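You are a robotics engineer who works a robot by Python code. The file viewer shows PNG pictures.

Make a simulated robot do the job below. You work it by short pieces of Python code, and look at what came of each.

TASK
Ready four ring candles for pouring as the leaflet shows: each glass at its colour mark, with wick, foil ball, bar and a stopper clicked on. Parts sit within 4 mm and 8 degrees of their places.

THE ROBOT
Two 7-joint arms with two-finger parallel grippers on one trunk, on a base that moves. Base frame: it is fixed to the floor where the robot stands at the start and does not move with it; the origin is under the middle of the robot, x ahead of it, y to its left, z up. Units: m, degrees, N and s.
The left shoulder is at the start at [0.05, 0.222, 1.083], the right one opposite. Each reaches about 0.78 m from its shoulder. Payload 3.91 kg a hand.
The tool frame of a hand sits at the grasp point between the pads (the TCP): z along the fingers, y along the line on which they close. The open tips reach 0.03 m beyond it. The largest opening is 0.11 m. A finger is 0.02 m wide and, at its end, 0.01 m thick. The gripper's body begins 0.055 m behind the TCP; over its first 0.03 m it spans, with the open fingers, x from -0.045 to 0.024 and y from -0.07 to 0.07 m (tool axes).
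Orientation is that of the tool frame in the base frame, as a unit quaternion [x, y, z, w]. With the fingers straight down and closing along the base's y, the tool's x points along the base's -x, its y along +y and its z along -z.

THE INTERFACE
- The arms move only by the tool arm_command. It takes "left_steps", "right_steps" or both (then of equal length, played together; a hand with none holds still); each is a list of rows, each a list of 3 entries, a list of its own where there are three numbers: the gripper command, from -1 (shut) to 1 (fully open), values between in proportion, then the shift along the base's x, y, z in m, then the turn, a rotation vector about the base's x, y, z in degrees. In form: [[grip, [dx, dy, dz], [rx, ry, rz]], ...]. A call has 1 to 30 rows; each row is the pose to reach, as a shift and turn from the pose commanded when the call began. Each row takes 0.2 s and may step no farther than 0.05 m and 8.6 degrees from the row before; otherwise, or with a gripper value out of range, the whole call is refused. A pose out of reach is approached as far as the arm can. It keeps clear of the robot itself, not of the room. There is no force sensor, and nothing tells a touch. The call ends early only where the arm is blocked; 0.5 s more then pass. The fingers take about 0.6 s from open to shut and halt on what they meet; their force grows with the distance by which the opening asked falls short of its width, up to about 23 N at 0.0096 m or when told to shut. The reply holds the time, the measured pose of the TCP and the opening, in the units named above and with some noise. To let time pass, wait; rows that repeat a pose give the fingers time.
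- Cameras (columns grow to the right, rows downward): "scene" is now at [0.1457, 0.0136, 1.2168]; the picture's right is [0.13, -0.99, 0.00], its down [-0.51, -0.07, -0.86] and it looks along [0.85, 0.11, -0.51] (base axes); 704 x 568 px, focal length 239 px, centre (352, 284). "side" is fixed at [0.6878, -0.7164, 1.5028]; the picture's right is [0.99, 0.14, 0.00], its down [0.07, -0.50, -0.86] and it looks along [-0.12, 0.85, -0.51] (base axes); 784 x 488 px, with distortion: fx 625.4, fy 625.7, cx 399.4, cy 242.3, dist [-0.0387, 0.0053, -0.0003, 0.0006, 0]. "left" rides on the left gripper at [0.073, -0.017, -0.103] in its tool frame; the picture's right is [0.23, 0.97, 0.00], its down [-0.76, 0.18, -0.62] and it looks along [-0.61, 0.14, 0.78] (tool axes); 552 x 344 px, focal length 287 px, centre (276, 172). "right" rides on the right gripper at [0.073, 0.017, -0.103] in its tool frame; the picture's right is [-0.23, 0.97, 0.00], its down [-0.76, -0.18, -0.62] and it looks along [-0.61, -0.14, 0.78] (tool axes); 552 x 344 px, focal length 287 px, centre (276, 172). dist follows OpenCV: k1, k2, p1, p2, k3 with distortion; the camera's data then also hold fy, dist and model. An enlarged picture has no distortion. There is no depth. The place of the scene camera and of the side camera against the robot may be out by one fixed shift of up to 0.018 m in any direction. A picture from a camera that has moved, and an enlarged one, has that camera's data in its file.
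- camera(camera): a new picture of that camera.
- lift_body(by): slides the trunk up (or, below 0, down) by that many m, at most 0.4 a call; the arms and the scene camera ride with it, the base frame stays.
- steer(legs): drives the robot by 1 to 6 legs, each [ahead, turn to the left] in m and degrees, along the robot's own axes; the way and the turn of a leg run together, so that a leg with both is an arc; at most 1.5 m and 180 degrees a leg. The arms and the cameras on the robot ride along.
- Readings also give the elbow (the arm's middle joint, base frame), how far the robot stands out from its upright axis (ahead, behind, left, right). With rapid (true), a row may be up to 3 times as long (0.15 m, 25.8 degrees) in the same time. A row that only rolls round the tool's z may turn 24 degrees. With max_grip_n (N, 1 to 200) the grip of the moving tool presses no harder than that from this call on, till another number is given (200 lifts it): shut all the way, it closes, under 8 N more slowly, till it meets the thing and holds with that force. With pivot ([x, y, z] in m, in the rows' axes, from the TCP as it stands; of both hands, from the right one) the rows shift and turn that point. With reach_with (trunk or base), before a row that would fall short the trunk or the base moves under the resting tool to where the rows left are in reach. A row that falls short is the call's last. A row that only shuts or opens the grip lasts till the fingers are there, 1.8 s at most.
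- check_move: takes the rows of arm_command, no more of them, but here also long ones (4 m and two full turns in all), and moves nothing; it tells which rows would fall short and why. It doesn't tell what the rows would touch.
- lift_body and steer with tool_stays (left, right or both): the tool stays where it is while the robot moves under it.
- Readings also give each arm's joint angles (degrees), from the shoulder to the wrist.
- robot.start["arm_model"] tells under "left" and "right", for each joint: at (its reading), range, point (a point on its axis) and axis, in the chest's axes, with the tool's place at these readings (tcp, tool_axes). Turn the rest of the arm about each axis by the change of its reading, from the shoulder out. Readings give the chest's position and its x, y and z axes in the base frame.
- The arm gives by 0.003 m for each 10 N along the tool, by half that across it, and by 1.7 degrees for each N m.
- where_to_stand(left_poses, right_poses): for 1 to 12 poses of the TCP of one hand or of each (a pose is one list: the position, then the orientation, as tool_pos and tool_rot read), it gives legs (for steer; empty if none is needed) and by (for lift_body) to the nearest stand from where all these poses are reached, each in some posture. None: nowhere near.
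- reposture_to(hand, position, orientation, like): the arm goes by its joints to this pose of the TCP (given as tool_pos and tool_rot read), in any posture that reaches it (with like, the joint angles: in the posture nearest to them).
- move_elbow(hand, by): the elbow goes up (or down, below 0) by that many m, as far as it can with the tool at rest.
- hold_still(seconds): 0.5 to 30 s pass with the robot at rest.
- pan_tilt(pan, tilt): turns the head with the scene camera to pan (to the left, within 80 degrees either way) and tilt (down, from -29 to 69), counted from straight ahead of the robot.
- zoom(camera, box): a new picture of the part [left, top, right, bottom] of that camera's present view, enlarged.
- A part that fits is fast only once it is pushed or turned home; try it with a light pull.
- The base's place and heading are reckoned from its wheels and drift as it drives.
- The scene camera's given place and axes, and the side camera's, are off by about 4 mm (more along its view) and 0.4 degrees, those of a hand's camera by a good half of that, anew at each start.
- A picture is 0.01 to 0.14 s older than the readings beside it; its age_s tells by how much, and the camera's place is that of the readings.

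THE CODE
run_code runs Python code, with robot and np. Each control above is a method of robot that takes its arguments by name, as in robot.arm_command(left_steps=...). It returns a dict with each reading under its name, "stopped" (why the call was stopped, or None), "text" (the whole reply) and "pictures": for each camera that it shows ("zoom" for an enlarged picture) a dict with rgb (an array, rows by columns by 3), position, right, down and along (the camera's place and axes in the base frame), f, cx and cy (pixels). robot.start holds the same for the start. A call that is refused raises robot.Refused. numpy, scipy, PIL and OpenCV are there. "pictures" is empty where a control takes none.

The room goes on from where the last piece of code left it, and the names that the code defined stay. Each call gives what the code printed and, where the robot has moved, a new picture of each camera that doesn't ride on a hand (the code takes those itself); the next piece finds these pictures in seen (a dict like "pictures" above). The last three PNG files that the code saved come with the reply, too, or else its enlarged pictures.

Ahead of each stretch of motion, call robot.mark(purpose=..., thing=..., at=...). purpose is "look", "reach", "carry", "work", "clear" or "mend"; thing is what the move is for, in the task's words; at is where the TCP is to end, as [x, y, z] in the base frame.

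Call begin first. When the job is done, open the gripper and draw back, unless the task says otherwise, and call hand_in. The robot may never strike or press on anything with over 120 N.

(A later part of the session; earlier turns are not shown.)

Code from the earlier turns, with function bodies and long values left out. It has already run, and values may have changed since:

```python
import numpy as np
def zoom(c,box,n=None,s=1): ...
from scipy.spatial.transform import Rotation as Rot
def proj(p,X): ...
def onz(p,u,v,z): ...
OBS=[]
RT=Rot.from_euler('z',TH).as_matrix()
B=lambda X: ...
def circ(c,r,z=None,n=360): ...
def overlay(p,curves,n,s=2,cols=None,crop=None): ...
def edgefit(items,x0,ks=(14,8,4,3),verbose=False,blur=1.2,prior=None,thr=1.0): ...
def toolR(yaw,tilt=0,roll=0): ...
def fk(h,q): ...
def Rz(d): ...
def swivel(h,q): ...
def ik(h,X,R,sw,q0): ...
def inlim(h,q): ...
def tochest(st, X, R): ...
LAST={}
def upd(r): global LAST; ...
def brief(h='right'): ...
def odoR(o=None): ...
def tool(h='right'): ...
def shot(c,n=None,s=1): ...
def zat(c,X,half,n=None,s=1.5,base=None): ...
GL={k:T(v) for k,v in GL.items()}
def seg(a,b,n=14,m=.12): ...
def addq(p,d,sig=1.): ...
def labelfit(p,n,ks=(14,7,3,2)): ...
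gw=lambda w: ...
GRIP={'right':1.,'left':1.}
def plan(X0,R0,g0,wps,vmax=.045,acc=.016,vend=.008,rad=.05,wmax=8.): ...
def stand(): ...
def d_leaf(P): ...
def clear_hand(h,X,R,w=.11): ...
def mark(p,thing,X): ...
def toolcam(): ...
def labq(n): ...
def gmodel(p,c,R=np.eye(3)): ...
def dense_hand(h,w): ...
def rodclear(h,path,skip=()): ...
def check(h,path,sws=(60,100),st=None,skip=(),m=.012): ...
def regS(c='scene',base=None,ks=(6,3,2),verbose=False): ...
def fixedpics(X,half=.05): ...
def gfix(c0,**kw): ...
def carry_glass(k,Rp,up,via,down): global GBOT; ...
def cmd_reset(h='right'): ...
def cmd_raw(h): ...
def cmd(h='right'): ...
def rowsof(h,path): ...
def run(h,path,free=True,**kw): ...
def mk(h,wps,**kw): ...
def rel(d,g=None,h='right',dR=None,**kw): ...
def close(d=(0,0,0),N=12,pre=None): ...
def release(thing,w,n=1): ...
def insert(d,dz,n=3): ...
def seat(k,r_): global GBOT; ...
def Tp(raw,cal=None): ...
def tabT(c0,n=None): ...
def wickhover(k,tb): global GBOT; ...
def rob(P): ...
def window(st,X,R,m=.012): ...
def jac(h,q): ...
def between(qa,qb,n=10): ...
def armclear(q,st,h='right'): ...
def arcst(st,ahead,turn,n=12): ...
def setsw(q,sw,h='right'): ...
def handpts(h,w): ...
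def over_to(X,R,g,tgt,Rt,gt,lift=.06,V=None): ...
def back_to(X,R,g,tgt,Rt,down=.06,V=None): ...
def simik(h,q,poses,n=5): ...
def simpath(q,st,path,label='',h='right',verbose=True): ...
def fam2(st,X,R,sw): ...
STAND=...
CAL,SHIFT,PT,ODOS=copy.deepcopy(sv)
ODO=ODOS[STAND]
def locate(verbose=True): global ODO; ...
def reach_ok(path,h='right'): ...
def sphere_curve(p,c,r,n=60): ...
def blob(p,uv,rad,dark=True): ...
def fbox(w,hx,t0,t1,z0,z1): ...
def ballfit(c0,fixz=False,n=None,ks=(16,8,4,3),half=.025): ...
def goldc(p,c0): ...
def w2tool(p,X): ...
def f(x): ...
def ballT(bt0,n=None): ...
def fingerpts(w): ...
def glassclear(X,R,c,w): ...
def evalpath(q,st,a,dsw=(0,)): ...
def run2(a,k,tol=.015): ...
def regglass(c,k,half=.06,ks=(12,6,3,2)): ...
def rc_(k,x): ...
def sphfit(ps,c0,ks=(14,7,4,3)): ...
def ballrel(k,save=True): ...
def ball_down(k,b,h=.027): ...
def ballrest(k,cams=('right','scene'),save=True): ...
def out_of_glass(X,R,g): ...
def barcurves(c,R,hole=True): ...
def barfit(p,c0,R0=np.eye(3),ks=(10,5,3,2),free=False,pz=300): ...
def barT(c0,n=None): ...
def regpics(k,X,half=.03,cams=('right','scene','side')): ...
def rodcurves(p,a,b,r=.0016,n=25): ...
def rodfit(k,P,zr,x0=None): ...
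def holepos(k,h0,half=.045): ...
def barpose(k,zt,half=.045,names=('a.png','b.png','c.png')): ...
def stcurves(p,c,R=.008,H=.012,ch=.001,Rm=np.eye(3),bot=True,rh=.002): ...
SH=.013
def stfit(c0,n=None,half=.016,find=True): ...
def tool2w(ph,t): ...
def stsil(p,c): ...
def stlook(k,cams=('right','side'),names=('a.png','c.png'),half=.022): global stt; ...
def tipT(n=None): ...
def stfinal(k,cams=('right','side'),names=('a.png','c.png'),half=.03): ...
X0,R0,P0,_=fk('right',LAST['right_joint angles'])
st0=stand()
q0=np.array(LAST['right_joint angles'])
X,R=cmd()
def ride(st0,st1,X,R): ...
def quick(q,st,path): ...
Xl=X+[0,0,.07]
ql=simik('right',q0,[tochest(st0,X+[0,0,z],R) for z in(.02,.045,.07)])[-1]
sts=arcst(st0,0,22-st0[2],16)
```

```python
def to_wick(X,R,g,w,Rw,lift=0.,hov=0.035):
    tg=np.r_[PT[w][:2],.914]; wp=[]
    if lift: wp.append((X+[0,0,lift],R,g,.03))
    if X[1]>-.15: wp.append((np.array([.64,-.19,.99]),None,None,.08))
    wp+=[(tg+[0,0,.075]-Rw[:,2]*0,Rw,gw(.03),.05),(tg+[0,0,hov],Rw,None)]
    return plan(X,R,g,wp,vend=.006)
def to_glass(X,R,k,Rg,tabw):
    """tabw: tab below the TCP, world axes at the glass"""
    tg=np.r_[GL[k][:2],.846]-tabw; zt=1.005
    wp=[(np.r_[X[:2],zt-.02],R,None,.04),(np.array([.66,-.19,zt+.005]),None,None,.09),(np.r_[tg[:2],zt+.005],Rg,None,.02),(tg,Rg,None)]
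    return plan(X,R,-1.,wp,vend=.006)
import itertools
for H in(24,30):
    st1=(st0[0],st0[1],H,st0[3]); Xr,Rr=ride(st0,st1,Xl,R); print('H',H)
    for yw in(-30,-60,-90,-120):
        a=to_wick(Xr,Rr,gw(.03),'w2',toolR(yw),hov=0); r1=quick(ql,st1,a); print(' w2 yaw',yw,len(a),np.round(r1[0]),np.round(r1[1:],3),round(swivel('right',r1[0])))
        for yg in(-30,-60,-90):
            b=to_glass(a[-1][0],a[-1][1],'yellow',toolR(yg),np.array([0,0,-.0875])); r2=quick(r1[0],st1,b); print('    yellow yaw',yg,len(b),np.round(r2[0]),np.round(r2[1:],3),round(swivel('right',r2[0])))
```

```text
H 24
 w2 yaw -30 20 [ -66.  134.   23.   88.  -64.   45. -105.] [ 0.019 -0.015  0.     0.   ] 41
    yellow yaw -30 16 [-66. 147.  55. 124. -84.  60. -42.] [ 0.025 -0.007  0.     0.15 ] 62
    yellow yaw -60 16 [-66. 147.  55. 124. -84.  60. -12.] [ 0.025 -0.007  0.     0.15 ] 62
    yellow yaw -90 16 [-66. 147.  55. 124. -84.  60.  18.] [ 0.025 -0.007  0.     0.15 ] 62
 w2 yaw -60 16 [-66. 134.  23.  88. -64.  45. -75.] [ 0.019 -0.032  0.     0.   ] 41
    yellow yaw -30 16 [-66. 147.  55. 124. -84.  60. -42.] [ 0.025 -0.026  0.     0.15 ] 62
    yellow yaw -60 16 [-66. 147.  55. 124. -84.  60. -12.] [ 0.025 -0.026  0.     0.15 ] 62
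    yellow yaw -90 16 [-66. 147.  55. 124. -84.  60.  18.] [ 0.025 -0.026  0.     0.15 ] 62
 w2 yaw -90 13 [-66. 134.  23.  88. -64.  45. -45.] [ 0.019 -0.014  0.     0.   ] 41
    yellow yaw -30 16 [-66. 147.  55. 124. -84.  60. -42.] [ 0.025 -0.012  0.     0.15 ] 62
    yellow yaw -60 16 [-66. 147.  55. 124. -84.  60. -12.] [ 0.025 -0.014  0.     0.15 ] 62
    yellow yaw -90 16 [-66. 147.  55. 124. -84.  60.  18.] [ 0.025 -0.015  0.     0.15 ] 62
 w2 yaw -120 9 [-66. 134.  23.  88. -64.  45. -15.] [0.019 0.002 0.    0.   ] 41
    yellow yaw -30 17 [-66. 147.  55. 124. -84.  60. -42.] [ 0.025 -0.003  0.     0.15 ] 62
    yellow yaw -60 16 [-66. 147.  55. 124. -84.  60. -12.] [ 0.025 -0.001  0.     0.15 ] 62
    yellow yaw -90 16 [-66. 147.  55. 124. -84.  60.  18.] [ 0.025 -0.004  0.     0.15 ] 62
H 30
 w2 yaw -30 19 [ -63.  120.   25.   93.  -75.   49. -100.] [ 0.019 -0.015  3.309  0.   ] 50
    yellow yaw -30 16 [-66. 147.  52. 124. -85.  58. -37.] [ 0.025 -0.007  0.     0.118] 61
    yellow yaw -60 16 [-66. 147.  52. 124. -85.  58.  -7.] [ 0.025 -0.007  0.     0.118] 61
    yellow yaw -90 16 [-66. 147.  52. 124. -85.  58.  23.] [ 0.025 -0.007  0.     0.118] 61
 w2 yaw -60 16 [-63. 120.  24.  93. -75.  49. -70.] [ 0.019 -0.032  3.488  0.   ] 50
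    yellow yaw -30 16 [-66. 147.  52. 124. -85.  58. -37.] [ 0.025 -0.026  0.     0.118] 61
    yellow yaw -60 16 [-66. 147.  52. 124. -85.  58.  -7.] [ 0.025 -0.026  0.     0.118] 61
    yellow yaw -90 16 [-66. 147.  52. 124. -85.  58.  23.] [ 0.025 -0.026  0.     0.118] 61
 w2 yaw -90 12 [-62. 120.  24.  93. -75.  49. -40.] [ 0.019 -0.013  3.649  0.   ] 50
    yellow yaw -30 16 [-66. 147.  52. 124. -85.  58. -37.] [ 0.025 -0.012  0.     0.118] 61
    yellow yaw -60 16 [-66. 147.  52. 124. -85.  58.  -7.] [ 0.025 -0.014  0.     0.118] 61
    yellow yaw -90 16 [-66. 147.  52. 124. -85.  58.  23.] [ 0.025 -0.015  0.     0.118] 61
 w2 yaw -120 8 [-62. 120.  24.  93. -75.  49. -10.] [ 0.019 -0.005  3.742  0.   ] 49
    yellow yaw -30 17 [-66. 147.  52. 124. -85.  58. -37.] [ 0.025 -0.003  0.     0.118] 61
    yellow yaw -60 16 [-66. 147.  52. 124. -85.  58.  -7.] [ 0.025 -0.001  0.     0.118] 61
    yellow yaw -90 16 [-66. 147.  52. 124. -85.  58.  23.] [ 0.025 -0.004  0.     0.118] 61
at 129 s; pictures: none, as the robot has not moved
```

```python
qf1=np.array([60,60,-60,80,-90,60,-100.])
for H in(28,):
  st1=(st0[0],st0[1],H,st0[3])
  for w in('w2','w3','w4'):
    tg=np.r_[PT[w][:2],.914]; print(w)
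    for tl in(0,10,20):
        o=[]
        for yw in(-60,-30,-15,0,15,30,45):
            Rw=toolR(yw,tl); hc=min(min(clear_hand('right',tg+[0,0,z],Rw,.03)) for z in(0,.03,.06,.09))
            qq=ik('right',*tochest(st1,tg,Rw),90,qf1)
            if qq is None: o.append('%d: -'%yw); continue
            qq[6]=(qq[6]+250)%360-250
            o.append('%d: h%.3f a%.3f J7 %.0f J6 %.0f'%(yw,hc,min(armclear(qq,st1)[:2]),qq[6],qq[5]))
        print('  tilt',tl,' | '.join(o), None if qq is None else np.round(qq))
```

```text
w2
  tilt 0 -60: h-0.032 a0.019 J7 -70 J6 78 | -30: h-0.015 a0.019 J7 -100 J6 78 | -15: h-0.002 a0.019 J7 -115 J6 78 | 0: h-0.004 a0.019 J7 -130 J6 78 | 15: h-0.002 a0.019 J7 -145 J6 78 | 30: h-0.001 a0.019 J7 -160 J6 78 | 45: h0.000 a0.019 J7 -175 J6 78 [  55.   69.  -69.   92. -103.   78. -175.]
  tilt 10 -60: h-0.032 a-0.009 J7 -62 J6 83 | -30: h-0.010 a0.006 J7 -91 J6 78 | -15: h-0.002 a0.014 J7 -107 J6 75 | 0: h-0.005 a0.022 J7 -123 J6 73 | 15: h-0.004 a0.030 J7 -140 J6 71 | 30: h-0.003 a0.036 J7 -157 J6 69 | 45: h-0.001 a0.042 J7 -175 J6 68 [  42.   73.  -58.   98. -105.   68. -175.]
  tilt 20 -60: h-0.031 a-0.024 J7 -56 J6 88 | -30: h-0.009 a0.006 J7 -83 J6 79 | -15: h-0.005 a0.020 J7 -98 J6 74 | 0: h-0.004 a0.034 J7 -115 J6 68 | 15: h-0.005 a0.047 J7 -134 J6 63 | 30: h0.001 a0.058 J7 -154 J6 59 | 45: h0.007 a0.068 J7 -175 J6 58 [  22.   76.  -38.  102. -108.   58. -175.]
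w3
  tilt 0 -60: h-0.019 a0.012 J7 -100 J6 78 | -30: h-0.003 a0.012 J7 -130 J6 78 | -15: h0.003 a0.012 J7 -145 J6 78 | 0: h0.005 a0.012 J7 -160 J6 78 | 15: h0.003 a0.012 J7 -175 J6 78 | 30: h-0.003 a0.012 J7 -190 J6 78 | 45: h-0.013 a0.012 J7 -205 J6 78 [  73.   42.  -82.   34.  -94.   78. -205.]
  tilt 10 -60: h-0.014 a0.028 J7 -89 J6 77 | -30: h0.006 a0.040 J7 -117 J6 73 | -15: h0.014 a0.044 J7 -132 J6 71 | 0: h0.021 a0.045 J7 -148 J6 69 | 15: h0.014 a0.044 J7 -165 J6 68 | 30: h0.006 a0.041 J7 -182 J6 67 | 45: h-0.006 a0.035 J7 -200 J6 68 [  70.   51.  -80.   49.  -92.   68. -200.]
  tilt 20 -60: h-0.008 a0.014 J7 -81 J6 79 | -30: h0.015 a0.025 J7 -105 J6 70 | -15: h0.008 a0.034 J7 -120 J6 66 | 0: h0.015 a0.045 J7 -137 J6 61 | 15: h0.027 a0.059 J7 -157 J6 58 | 30: h0.015 a0.068 J7 -178 J6 57 | 45: h0.001 a0.058 J7 -199 J6 58 [  64.   58.  -75.   59.  -91.   58. -199.]
w4
  tilt 0 -60: h0.017 a0.048 J7 -113 J6 78 | -30: h0.033 a0.048 J7 -143 J6 78 | -15: h0.039 a0.048 J7 -158 J6 78 | 0: h0.041 a0.048 J7 -173 J6 78 | 15: h0.039 a0.048 J7 -188 J6 78 | 30: h0.033 a0.048 J7 -203 J6 78 | 45: h0.023 a0.048 J7 -218 J6 78 [  61.   64.  -69.   44.  -95.   78. -218.]
  tilt 10 -60: h0.022 a0.064 J7 -102 J6 75 | -30: h0.042 a0.076 J7 -132 J6 71 | -15: h0.050 a0.080 J7 -148 J6 69 | 0: h0.057 a0.081 J7 -165 J6 68 | 15: h0.050 a0.080 J7 -183 J6 68 | 30: h0.042 a0.076 J7 -201 J6 68 | 45: h0.030 a0.071 J7 -219 J6 70 [  51.   70.  -59.   52.  -90.   70. -219.]
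  tilt 20 -60: h0.027 a0.080 J7 -92 J6 75 | -30: h0.051 a0.104 J7 -121 J6 66 | -15: h0.063 a0.111 J7 -139 J6 61 | 0: h0.070 a0.113 J7 -158 J6 58 | 15: h0.063 a0.111 J7 -180 J6 57 | 30: h0.051 a0.104 J7 -201 J6 58 | 45: h0.037 a0.094 J7 -223 J6 61 [  37.   73.  -45.   57.  -84.   61. -223.]
at 129 s; pictures: none, as the robot has not moved
```

```python
def hc2(X,R,w=.03):
    H=dense_hand('right',w); ex=[[x,y,z,0] for x in(-.026,.026) for y in(-.07,.07) for z in np.linspace(-.055,-.115,7)]; H=np.r_[H,ex]; P=H[:,:3]@R.T+X; d=d_leaf(P)-H[:,3]; i=d.argmin(); return d[i],H[i]
tg=np.r_[PT['w2'][:2],.914]; st1=(st0[0],st0[1],28,st0[3])
for yw,tl in[(30,15),(30,25),(40,15),(40,25),(40,32),(-90,-20),(-90,-30),(-110,-25),(-120,-20),(-135,-20),(-150,-10),(-180,0),(-240,10),(-240,20),(-270,10),(-270,20)]:
    Rw=toolR(yw,tl); h=np.array([np.cos(np.radians(yw)),np.sin(np.radians(yw)),0]); h=-h*np.sign(h[1] if abs(h[1])>.01 else -1)
    s0=hc2(tg,Rw); s1=min(hc2(tg+(h*.8+[0,0,.6])*t,Rw)[0] for t in(.02,.04,.06,.08))
    qq=ik('right',*tochest(st1,tg,Rw),90,qf1)
    print(yw,tl,'static %.3f'%s0[0],s0[1],'slant %.3f'%s1,'arm %.3f'%min(armclear(qq,st1)[:2]),np.round(qq))
```

```text
30 15 static 0.001 [-0.026  0.07  -0.115  0.   ] slant 0.005 arm 0.047 [  34.   75.  -51.  102. -112.   64. -155.]
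30 25 static 0.007 [-0.026  0.07  -0.095  0.   ] slant 0.007 arm 0.069 [  12.   76.  -31.  108. -121.   54. -152.]
40 15 static 0.007 [-0.026  0.07  -0.105  0.   ] slant 0.010 arm 0.053 [  33.   75.  -49.  101. -109.   63. -168.]
40 25 static 0.013 [-0.026  0.07  -0.085  0.   ] slant 0.013 arm 0.076 [  10.   76.  -28.  105. -114.   53. -168.]
40 32 static 0.017 [-0.026  0.07  -0.065  0.   ] slant 0.012 arm 0.091 [  -6.   75.  -14.  108. -118.   45. -167.]
-90 -20 static 0.017 [ 0.083  0.02  -0.115  0.028] slant 0.023 arm 0.082 [ 36.  74. -50.  90. -87.  65. -55.]
-90 -30 static 0.032 [ 0.083  0.02  -0.115  0.028] slant 0.042 arm 0.112 [ 24.  74. -39.  87. -76.  61. -65.]
-110 -25 static 0.034 [ 0.083  0.02  -0.115  0.028] slant 0.039 arm 0.093 [ 17.  76. -33.  96. -92.  55. -34.]
-120 -20 static 0.022 [ 0.026 -0.07  -0.055  0.   ] slant 0.033 arm 0.075 [  23.   76.  -39.   99. -100.   58.  -16.]
-135 -20 static 0.013 [ 0.026 -0.07  -0.085  0.   ] slant 0.018 arm 0.068 [  22.   76.  -38.  102. -108.   58.    5.]
-150 -10 static 0.004 [ 0.026 -0.07  -0.115  0.   ] slant 0.003 arm 0.036 [  43.   73.  -59.   99. -109.   69.   23.]
-180 0 static 0.009 [-0.026 -0.07  -0.115  0.   ] slant -0.005 arm 0.019 [  55.   69.  -69.   92. -103.   78.   50.]
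-240 10 static 0.042 [ 0.    0.   -0.19  0.05] slant 0.055 arm 0.049 [  52.   69.  -66.   87.  -92.   76. -259.]
-240 20 static 0.059 [-0.045  0.02  -0.055  0.   ] slant 0.071 arm 0.080 [  49.   69.  -63.   80.  -81.   75. -268.]
-270 10 static 0.024 [-0.045  0.07  -0.055  0.   ] slant 0.040 arm 0.051 [  47.   72.  -61.   91.  -96.   71. -227.]
-270 20 static 0.035 [-0.045  0.07  -0.055  0.   ] slant 0.051 arm 0.082 [  36.   74.  -50.   90.  -87.   65. -235.]
at 129 s; pictures: none, as the robot has not moved
```

```python
def jpath(q0,q1,st,w=.03,n=20,label='joint'):
    o=[]
    for t in np.linspace(0,1,n+1):
        q=np.array(q0)*(1-t)+np.array(q1)*t; x,r,P,_=fk('right',q); X=x@Rz(st[2]).T+[st[0],st[1],st[3]]; R=Rz(st[2])@r
        o.append((X,R,gw(w),min(armclear(q,st)[:2]),min(clear_hand('right',X,R,w))))
    Xs=np.array([a[0] for a in o]); tl=max(np.degrees(np.arccos(-a[1][2,2])) for a in o)
    print(label,'arm %.3f hand %.3f zmin %.3f tilt %.0f'%(min(a[3] for a in o),min(a[4] for a in o),Xs[:,2].min(),tl),'mid',Xs[n//2],rodclear('right',[a[:3] for a in o]))
    return o
st1=(st0[0],st0[1],28,st0[3]); Xr,Rr=ride(st0,st1,Xl,R)
tg=np.r_[PT['w2'][:2],.914]
for yw,tl in[(-240,10),(-230,10),(-250,10),(-240,5)]:
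    Rw=toolR(yw,tl); h=-np.array([np.cos(np.radians(yw)),np.sin(np.radians(yw)),0])
    pre=tg+h*.03+[0,0,.07]
    qq=ik('right',*tochest(st1,pre,Rw),90,qf1); qq[6]=(qq[6]+180)%360-180; print(yw,tl,pre,np.round(qq))
    jpath(ql,qq,st1)
    a=plan(pre,Rw,gw(.03),[(tg,Rw,None)]); r1=quick(qq,st1,a); print('  approach',np.round(r1[0]),np.round(r1[1:],3),min(hc2(X_,R_)[0] for X_,R_,g in a))
```

```text
-240 10 [ 0.8412 -0.2133  0.984 ] [ 68.  74. -74.  86. -86.  83.  98.]
joint arm 0.099 hand 0.030 zmin 0.977 tilt 10 mid [ 0.7521 -0.2218  0.9861] {'w2': np.float64(0.033), 'w3': np.float64(0.108), 'w4': np.float64(0.146), 'blue': np.float64(0.367)}
  approach [ 61.  70. -78.  87. -89.  72. 101.] [ 0.049  0.042 34.37   0.   ] 0.04240734081634569
-230 10 [ 0.8455 -0.2103  0.984 ] [ 70.  72. -76.  84. -85.  85.  88.]
joint arm 0.095 hand 0.028 zmin 0.974 tilt 10 mid [ 0.7541 -0.2222  0.9829] {'w2': np.float64(0.029), 'w3': np.float64(0.104), 'w4': np.float64(0.142), 'blue': np.float64(0.367)}
  approach [ 63.  70. -80.  85. -88.  74.  91.] [ 0.048  0.04  32.617  0.   ] 0.03951618831534872
-250 10 [ 0.8364 -0.2155  0.984 ] [ 65.  76. -71.  89. -86.  81. 109.]
joint arm 0.102 hand 0.031 zmin 0.980 tilt 10 mid [ 0.7498 -0.2208  0.989 ] {'w2': np.float64(0.036), 'w3': np.float64(0.113), 'w4': np.float64(0.155), 'blue': np.float64(0.367)}
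  approach [ 58.  71. -75.  88. -90.  71. 112.] [ 0.051  0.042 36.08   0.   ] 0.04226201842997527
-240 5 [ 0.8412 -0.2133  0.984 ] [ 69.  74. -75.  89. -91.  84. 102.]
joint arm 0.089 hand 0.027 zmin 0.976 tilt 6 mid [ 0.7513 -0.2213  0.9855] {'w2': np.float64(0.032), 'w3': np.float64(0.107), 'w4': np.float64(0.156), 'blue': np.float64(0.367)}
  approach [ 62.  70. -79.  89. -94.  74. 106.] [ 0.034  0.027 33.607  0.   ] 0.027205505617410516
at 129 s; pictures: none, as the robot has not moved
```

```python
def turn(deg,ahead=0.,k=1.024):
    """turn in place by deg (true), carry the world frame along"""
    global STAND,ODO
    h0=LAST['robot x, y, heading'][2]; r=upd(robot.steer(legs=[[ahead,deg/k]])); h1=LAST['robot x, y, heading'][2]
    o=ODO.copy(); c=np.r_[LAST['robot x, y, heading'][:2],0]; cw=odoR()@c+o[:3]
    o[3]+=np.radians(((h1-h0+180)%360-180)*(k-1)); STAND+=1; ODOS[STAND]=o; ODO=o; o[:3]=cw-odoR()@c
    cmd_reset(); print('turned',h1-h0,r['stopped'],'stand',np.round(stand(),4)); return r
X,R=cmd(); mark('clear','stopper',X+[0,0,.07])
a=plan(X,R,GRIP['right'],[(X+[0,0,.07],R,None)],vmax=.035,acc=.014,vend=.02)
if reach_ok(a) and run('right',a):
    brief(); mark('reach','wick',np.r_[PT['w2'][:2],.914])
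    turn(28-stand()[2]); brief()
```

```text
t 130.4 stop None right X [0.584  0.2296 1.0042] grip 0.0301 q [-8.1, 102.1, -7.1, 139.7, -93.9, 70.9, 49.1] sw 73 elb [0.7757 0.0364 1.2909] chest z 1.2336
turned -58.39999999999999 None stand [ 0.2604 -0.0297 28.8909  1.2331]
t 133.6 stop None right X [ 0.647  -0.177   1.0045] grip 0.0301 q [-8.4, 101.9, -6.8, 139.7, -94.1, 71.1, 49.3] sw 73 elb [ 0.5785 -0.4438  1.2873] chest z 1.2336
at 134 s; pictures: scene, side
```

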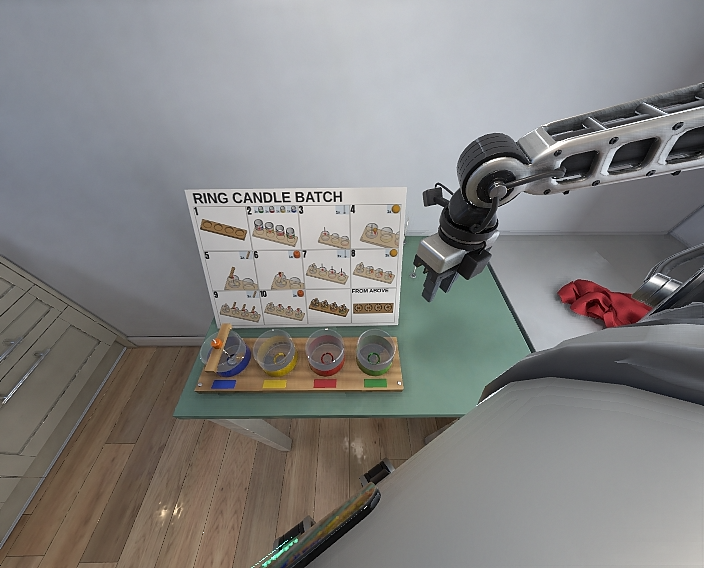

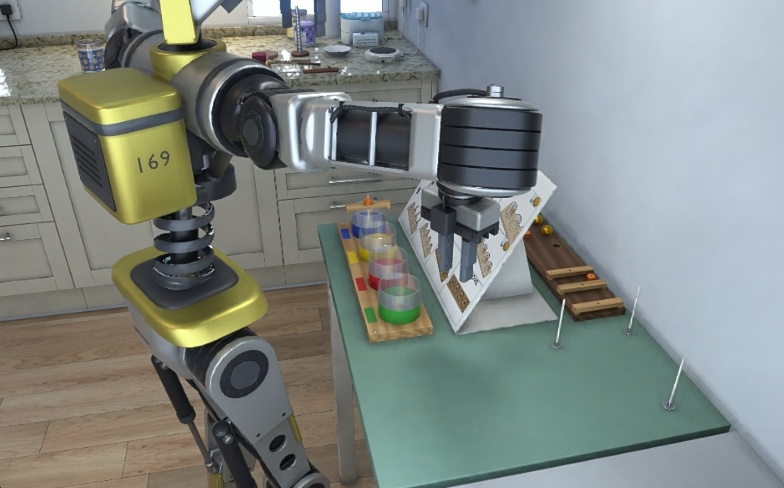

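```python
def relocate(cam_='scene',ns='bydg',n=None):
    global OBS
    for it in range(2):
        base=shot(cam_); OBS[:]=[o for o in OBS if not(o[0]==cam_ and o[1]['stand']==STAND)]; es={}
        for nm in ns:
            p=zat(cam_,labq(nm).mean(0),.05,base=base); d,e=labelfit(p,nm,ks=(22,9,3,2) if it==0 else (8,5,3,2)); es[nm]=round(e,2)
            if d is not None and e<1.5: addq(p,d,2.)
        print(es); locate(verbose=it==1)
    if n:
        p=zat(cam_,np.array([.58,.08,.85]),.16); overlay(p,[np.concatenate([seg(labq(k)[i],labq(k)[(i+1)%4],6) for i in range(4)]) for k in 'bydg']+sum([gmodel(p,GL[k]) for k in GL],[]),n,1.5)
relocate(n='a.png')
zoom('scene',[195,280,405,330],'b.png',2)
zoom('scene',[340,285,405,328],'c.png',1.5)
```

```text
{'b': np.float64(0.3), 'y': np.float64(1.92), 'd': np.float64(0.37), 'g': np.float64(0.3)}
{'b': np.float64(0.2), 'y': np.float64(0.56), 'd': np.float64(0.21), 'g': np.float64(0.22)}
odo [ 6.8856 -5.4223 -0.4117 28.7103] rms 0.26438724259273516 stand [ 0.2596 -0.0259 29.4141  1.2332]
at 134 s; pictures: a.png, b.png, c.png
```

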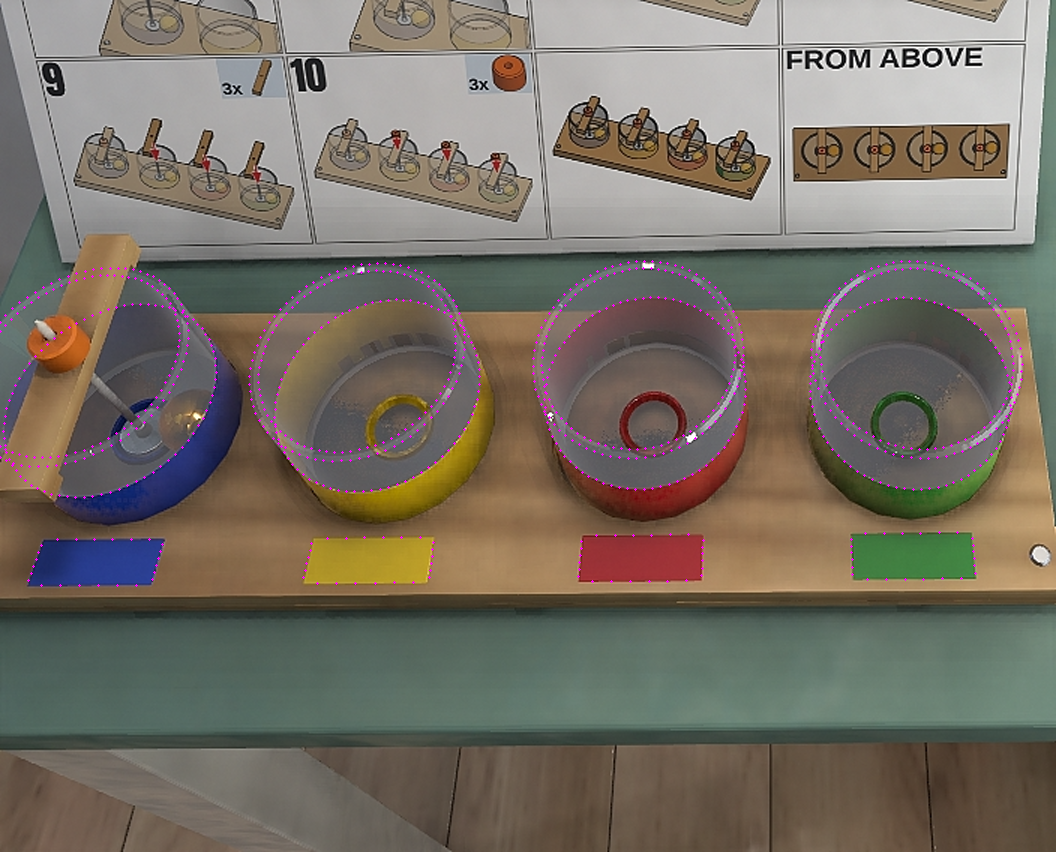

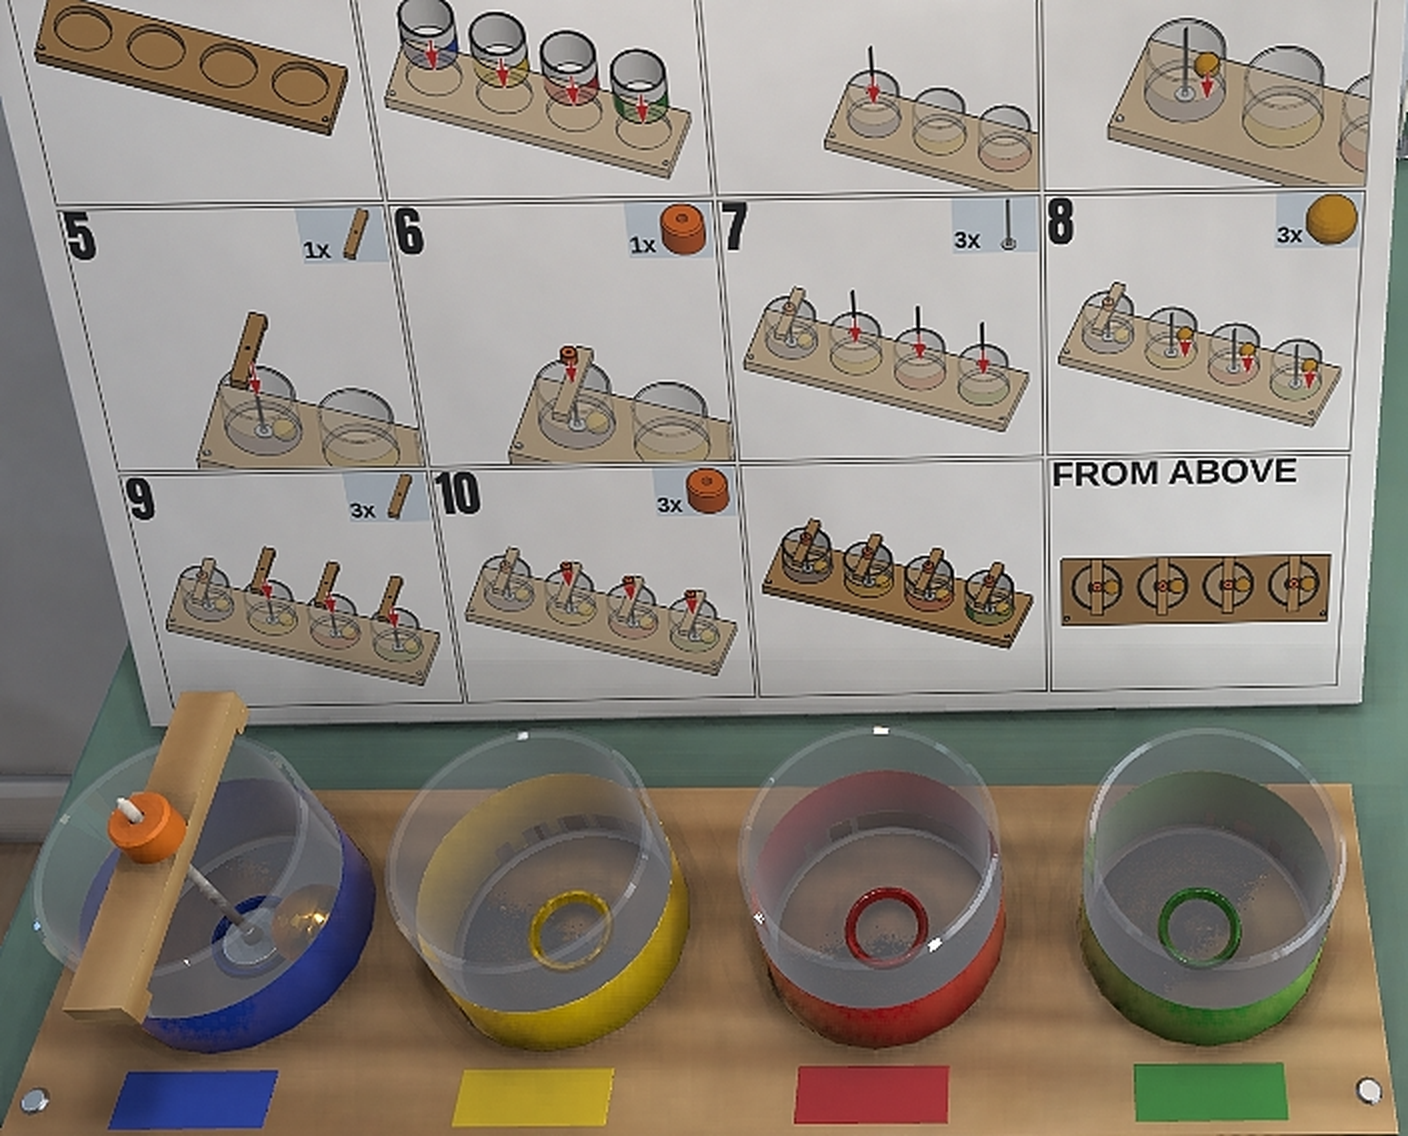

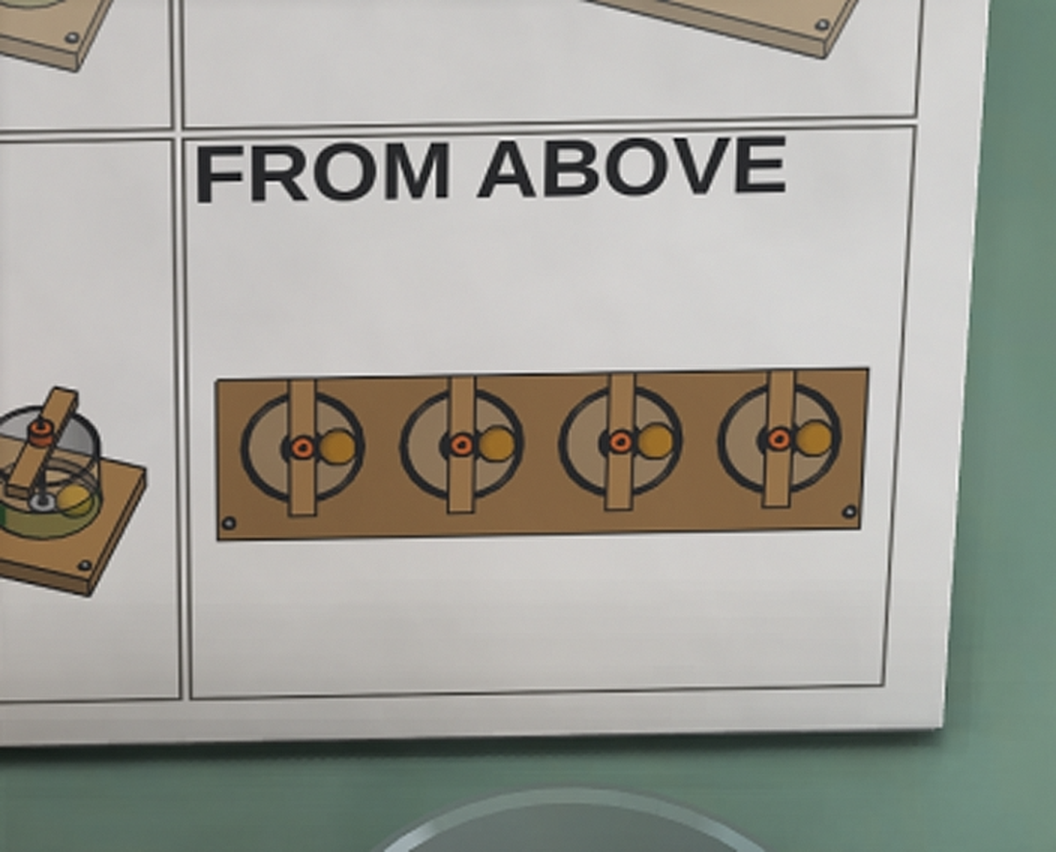

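```python
def repost(X,R,like):
    r=upd(robot.reposture_to(hand='right',position=[float(a) for a in odoR().T@(B(X)-ODO[:3])],orientation=[float(a) for a in Rot.from_matrix(odoR().T@RT@R).as_quat()],like=[float(a) for a in like])); cmd_reset(); brief(); return r
st=stand(); q=np.array(LAST['right_joint angles'])
tg=np.r_[PT['w2'][:2],.914]; yw=-240; Rw=toolR(yw,10); h=-np.array([np.cos(np.radians(yw)),np.sin(np.radians(yw)),0]); pre=tg+h*.035+[0,0,.075]
qq=ik('right',*tochest(st,pre,Rw),95,qf1); qq[6]=(qq[6]+180)%360-180; print(pre,np.round(qq)); o=jpath(q,qq,st)
# what follows: approach, carry to yellow
a=plan(pre,Rw,gw(.03),[(tg,Rw,None)]); r1=quick(qq,st,a); print('approach',np.round(r1[0]),np.round(r1[1:],3))
for yg in(-120,-150,-90):
    Rg=toolR(yg,10); tgl=np.r_[GL['yellow'][:2],.846+.0875]
    b=plan(tg,Rw,-1.,[(tg+[0,0,.02],Rw,None,.015),(tg+h*.04+[0,0,.06],Rw,None,.03),(np.array([.70,-.25,1.0]),None,None,.08),(np.array([.60,-.1,1.012]),None,None,.08),(np.r_[tgl[:2],1.012],Rg,None,.02),(tgl,Rg,None)],vend=.006)
    simpath(r1[0],st,b,'yellow %d'%yg)
```

```text
[ 0.8437 -0.2176  0.989 ] [ 52.  76. -54.  86. -89.  87.  97.]
joint arm 0.101 hand 0.020 zmin 0.988 tilt 10 mid [ 0.7632 -0.2115  0.996 ] {'w2': np.float64(0.044), 'w3': np.float64(0.108), 'w4': np.float64(0.152), 'blue': np.float64(0.354)}
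approach [ 45.  71. -58.  88. -93.  76. 101.] [ 0.049  0.042 30.298  0.   ]
yellow -120 n21 arm 0.054(r0) 0.124 hand 0.040 0.100 lim 3(J6 r16) sing 1 err 0.000 sw 79..114 end 113 [  62.   15.  -78.   97. -109.  103.   48.]
yellow -150 n18 arm 0.054(r0) 0.124 hand 0.040 0.100 lim 7(J4 r8) sing 1 err 0.000 sw 78..115 end 114 [  60.   18.  -76.   98. -108.  100.   76.]
yellow -90 n25 arm 0.054(r0) 0.124 hand 0.040 0.100 lim 1(J6 r19) sing 1 err 0.000 sw 80..113 end 111 [  63.   14.  -81.   98. -112.  105.   21.]
at 134 s; pictures: none, as the robot has not moved
```

```python
pre=tg+h*.055+[0,0,.075]
qq=ik('right',*tochest(st,pre,Rw),92,qf1); qq[6]=(qq[6]+180)%360-180; print(pre,np.round(qq)); o=jpath(q,qq,st)
if min(a[4] for a in o)>.025:
    mark('reach','wick',tg); r=repost(pre,Rw,qq); print(r['text'][:300]); print(tool()[1]-Rw)
    p=zat('right',np.r_[PT['w2'][:2],.87],.06); ps=zat('side',np.r_[PT['w2'][:2],.87],.06)
    cv=lambda p:[circ(PT['w2'],.009,None,30)]+rodcurves(p,np.r_[PT['w2'][:2],.835],np.r_[PT['w2'][:2],.915])
    overlay(p,cv(p),'a.png',2); overlay(ps,cv(ps),'b.png',1.5)
```

```text
[ 0.8537 -0.2349  0.989 ] [ 59.  77. -63.  83. -86.  86.  93.]
joint arm 0.106 hand 0.025 zmin 0.985 tilt 10 mid [ 0.7676 -0.2191  0.9933] {'w2': np.float64(0.044), 'w3': np.float64(0.106), 'w4': np.float64(0.142), 'blue': np.float64(0.354)}
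t 136.6 stop None right X [ 0.8536 -0.2346  0.9886] grip 0.0301 q [57.9, 76.8, -61.1, 82.2, -86.3, 86.0, 92.5] sw 93 elb [ 0.6231 -0.4065  1.196 ] chest z 1.2331
t: 136.6
left_tool_pos: [0.3083, 0.5871, 1.246]
left_tool_rot: [-0.413, 0.911, -0.002, 0.0]
left_grip_width: 0.1101
left_joint angles: [-29.3, 135.8, 40.6, 91.1, 128.8, -90.6, 28.7]
left_elbow: [0.0431, 0.4726, 1.4179]
right_tool_pos: [0.8765, 0.0661, 0.989]
right_tool_rot: [0.934, -0.346, -0.083, -
[[ 0.0007  0.0005 -0.0012]
 [ 0.001  -0.0009  0.0026]
 [-0.0029 -0.0005  0.0005]]
at 137 s; pictures: scene, side, a.png, b.png
```

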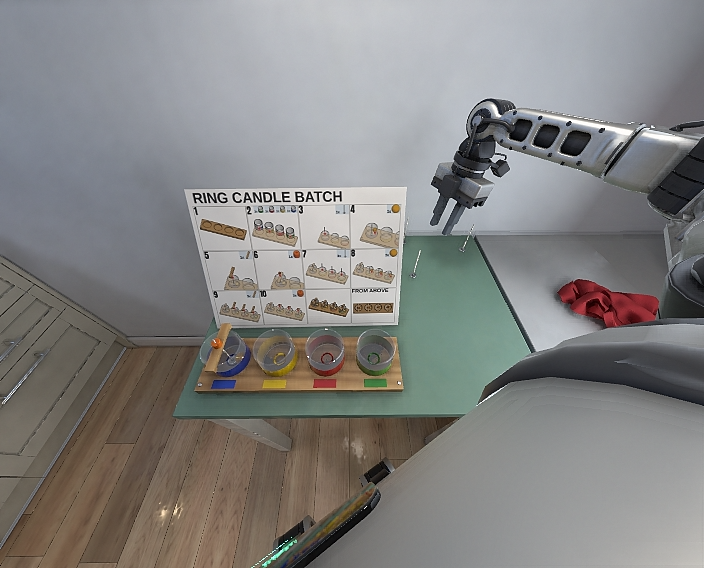

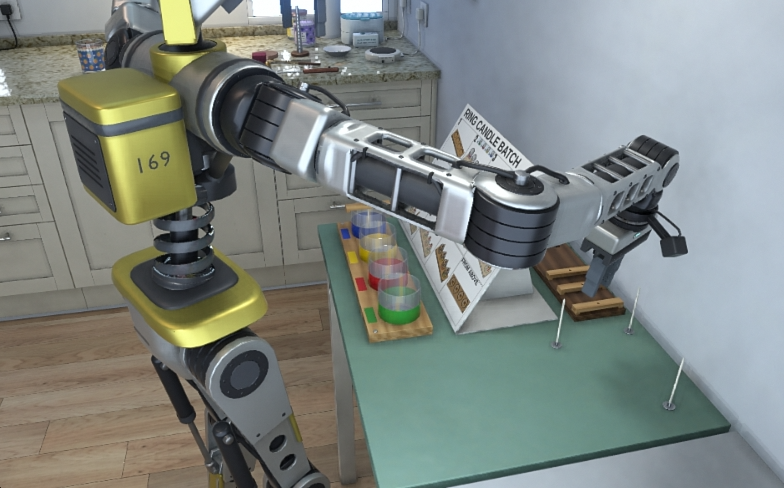

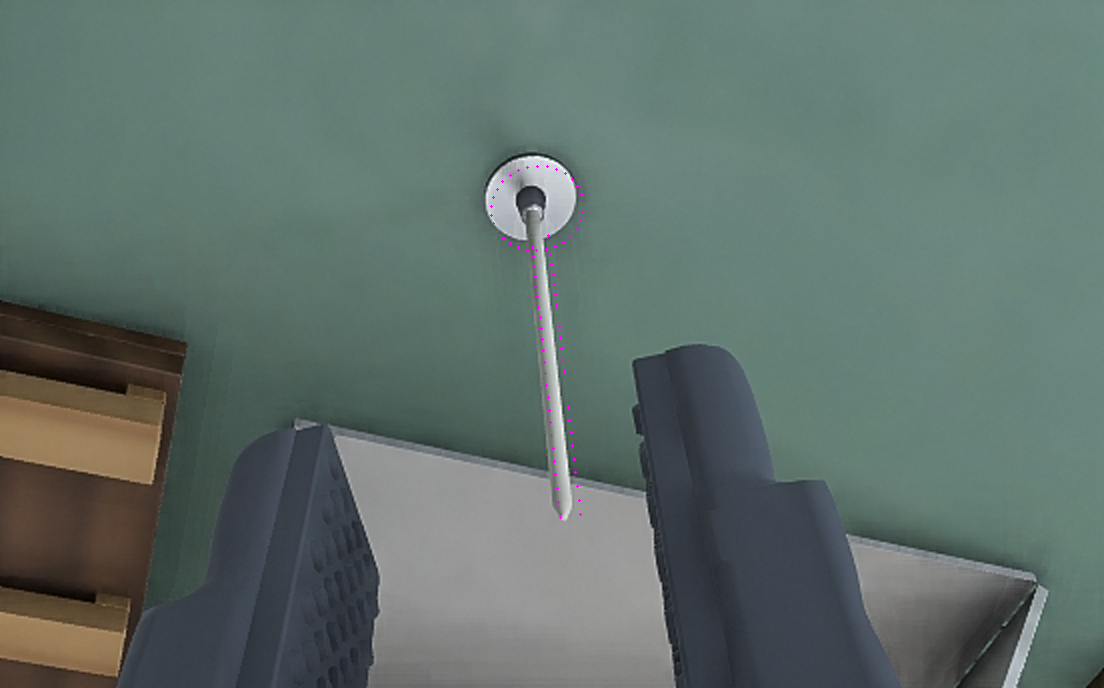

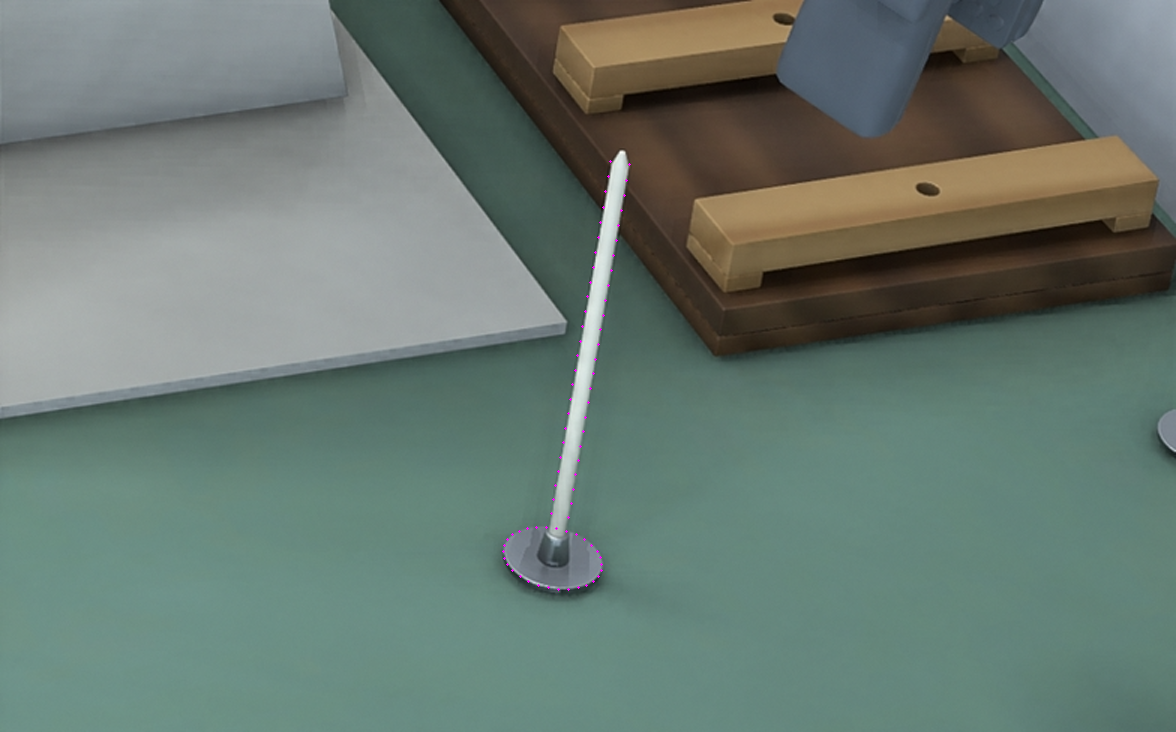

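```python
def wickfit(c0,n=None):
    """standing wick from the hand camera: tab disc and rod"""
    p=zat('right',c0+[0,0,.02],.04)
    x,e=edgefit([(p,lambda x:[circ([x[0],x[1],c0[2]],.009,None,50)])],c0[:2],ks=(24,12,6,3))
    cv=lambda x:[circ(x[:3],.009,None,50)]+rodcurves(p,x[:3]+[0,0,.012],x[:3]+[0,0,.05])
    x,e=edgefit([(p,cv)],np.r_[x,c0[2]],ks=(5,3,2),prior=lambda x:(x[2]-c0[2])*1000)
    if n: overlay(p,cv(x),n,2)
    return x,e,p
c,e,p=wickfit(PT['w2'].copy()); Xm,Rm=toolcam(); X,R=cmd(); print(c,e,Xm-X)
tg=np.r_[c[:2],.914]-(Xm-X)*[1,1,0]
a=plan(X,R,gw(.03),[(tg+h*.012+[0,0,.025],Rw,None,.03),(tg,Rw,None)],vmax=.035,vend=.005)
if check('right',a,sws=(),skip=('w2',)):
    run('right',a); brief()
    c2,e,p=wickfit(c,'a.png'); t_=w2tool(p,c2); up=w2tool(p,c2+[0,0,.089]); print(c2,e,'tab in tool',t_,'rod at grip height',up)
```

```text
[ 0.8269 -0.1864  0.82  ] 0.21818859326311918 [0.0009 0.0008 0.0008]
rows 5 hand leaf 0.042 wall 0.088 | {'w3': 0.074, 'w4': 0.107, 'blue': 0.448} | every row is in reach
t 138.0 stop None right X [ 0.8258 -0.1865  0.9147] grip 0.0301 q [50.8, 72.2, -64.9, 87.5, -91.0, 75.2, 101.1] sw 88 elb [ 0.6297 -0.3928  1.171 ] chest z 1.2331
[ 0.8271 -0.1868  0.821 ] 0.22940960074488637 tab in tool [0.0173 0.0005 0.0919] rod at grip height [0.0021 0.001  0.0042]
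at 138 s; pictures: scene, side, a.png
```

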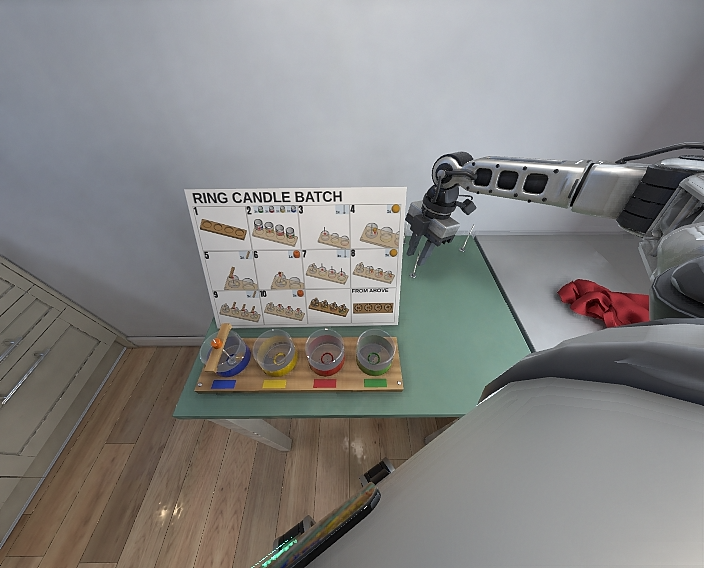

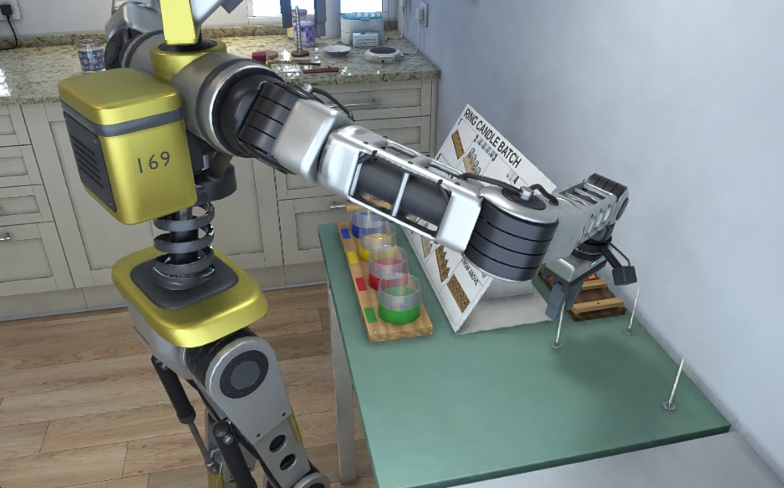

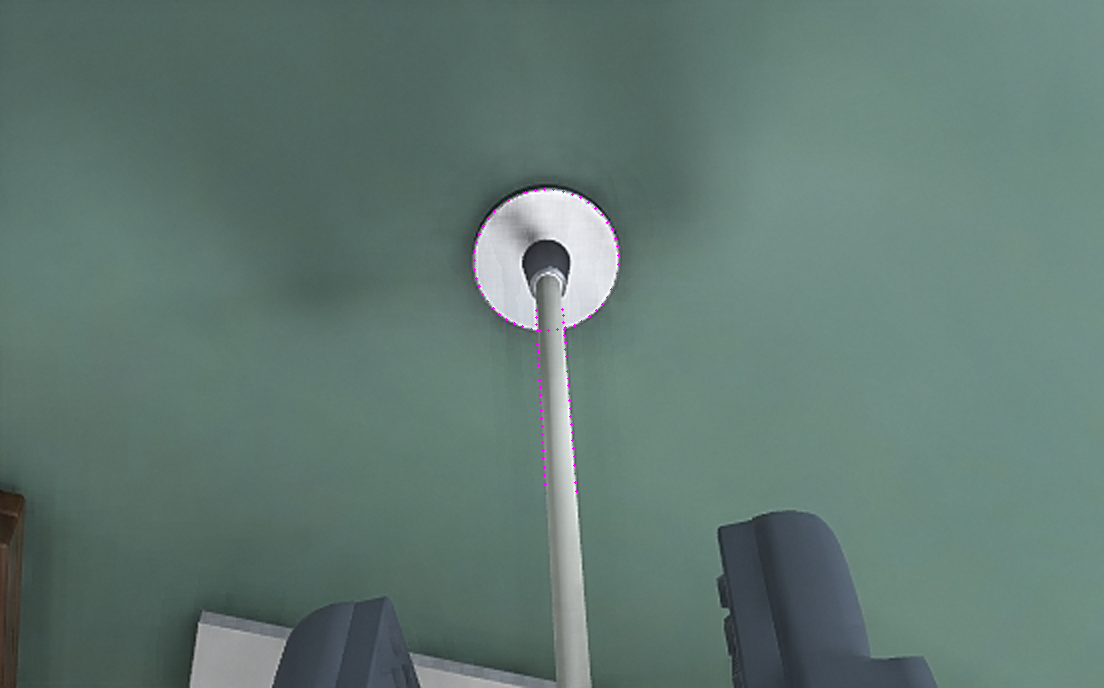

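```python
X,R=cmd(); close(R[:,1]*.0007,N=8); brief()
Xm,Rm=toolcam()
def tabT(c0,n=None):
    """tab centre in tool axes; the tab is level in the world"""
    Xc,Rc=toolcam(); raw=zat('right',Xc+Rc@c0,.02)['raw']; q=Tp(raw); zc=Rc.T@[0,0,1.]; ey=np.array([0,1.,0]); ex=np.cross(ey,zc); ex/=np.linalg.norm(ex); an=np.linspace(0,2*np.pi,50,endpoint=False)[:,None]
    ct=lambda x:c0+x[0]*ex+x[1]*ey; cv=lambda x:[ct(x)+x[2]*(np.cos(an)*ex+np.sin(an)*ey)]
    x,e=edgefit([(q,cv)],[0,0,.009],ks=(30,15,6,3),prior=lambda x:(x[2]-.0089)*3000)
    if n: overlay(q,cv(x),n,2)
    return ct(x),e
c3=onz(p,*proj(p,c2)[0],.8235); tb,e=tabT(w2tool(p,c3),'a.png'); print(tb,e,Rm@tb)
q=np.array(LAST['right_joint angles']); st=stand(); X,R=cmd()
for yg in(-120,-150,-180,-200):
  for via in([(.70,-.22),(.65,-.05)],[(.72,-.24),(.62,-.12)]):
    Rg=toolR(yg,10); tgl=np.r_[GL['yellow'][:2],.846]-Rg@tb
    b=plan(X,R,-1.,[(X+[0,0,.02],R,None,.015),(X+h*.025+[0,0,.055],R,None,.03),(np.r_[via[0],1.0],None,None,.08),(np.r_[via[1],1.012],None,None,.08),(np.r_[tgl[:2],1.012],Rg,None,.02),(tgl,Rg,None)],vend=.006)
    simpath(q,st,b,'yellow %d'%yg)
```

```text
t 140.0 stop None right X [ 0.8257 -0.1879  0.9148] grip 0.0024 q [50.6, 72.4, -64.9, 87.8, -90.9, 75.1, 101.1] sw 88 elb [ 0.6226 -0.3918  1.173 ] chest z 1.2331
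[ 0.0178 -0.0002  0.0893] 0.3151241912277344 [ 0.0009 -0.002  -0.091 ]
yellow -120 n21 arm 0.053(r0) 0.128 hand 0.021 0.104 lim 7(J6 r16) sing 0 err 0.000 sw 84..110 end 109 [  65.   16.  -81.   97. -106.  101.   49.]
yellow -120 n21 arm 0.053(r0) 0.128 hand 0.037 0.104 lim 6(J6 r16) sing 0 err 0.000 sw 82..110 end 109 [  65.   16.  -81.   97. -106.  101.   49.]
yellow -150 n17 arm 0.053(r0) 0.128 hand 0.027 0.104 lim 10(J6 r12) sing 1 err 0.000 sw 83..111 end 110 [  63.   18.  -79.   99. -105.   97.   77.]
yellow -150 n17 arm 0.053(r0) 0.128 hand 0.039 0.104 lim 9(J4 r7) sing 0 err 0.000 sw 82..111 end 111 [  63.   18.  -79.   99. -105.   98.   77.]
yellow -180 n16 arm 0.054(r0) 0.128 hand 0.029 0.104 lim 14(J6 r11) sing 1 err 0.000 sw 83..112 end 111 [  62.   21.  -78.  101. -106.   93.  106.]
yellow -180 n17 arm 0.054(r0) 0.128 hand 0.039 0.104 lim 8(J4 r8) sing 0 err 0.000 sw 81..112 end 111 [  62.   21.  -78.  101. -106.   94.  106.]
yellow -200 n16 arm 0.054(r0) 0.128 hand 0.032 0.104 lim 16(J4 r7) sing 0 err 0.000 sw 83..112 end 112 [  61.   23.  -77.  104. -108.   91.  126.]
yellow -200 n17 arm 0.054(r0) 0.128 hand 0.039 0.104 lim 7(J4 r8) sing 1 err 0.000 sw 80..112 end 112 [  61.   23.  -77.  104. -108.   91.  126.]
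at 140 s; pictures: scene, side, a.png
```

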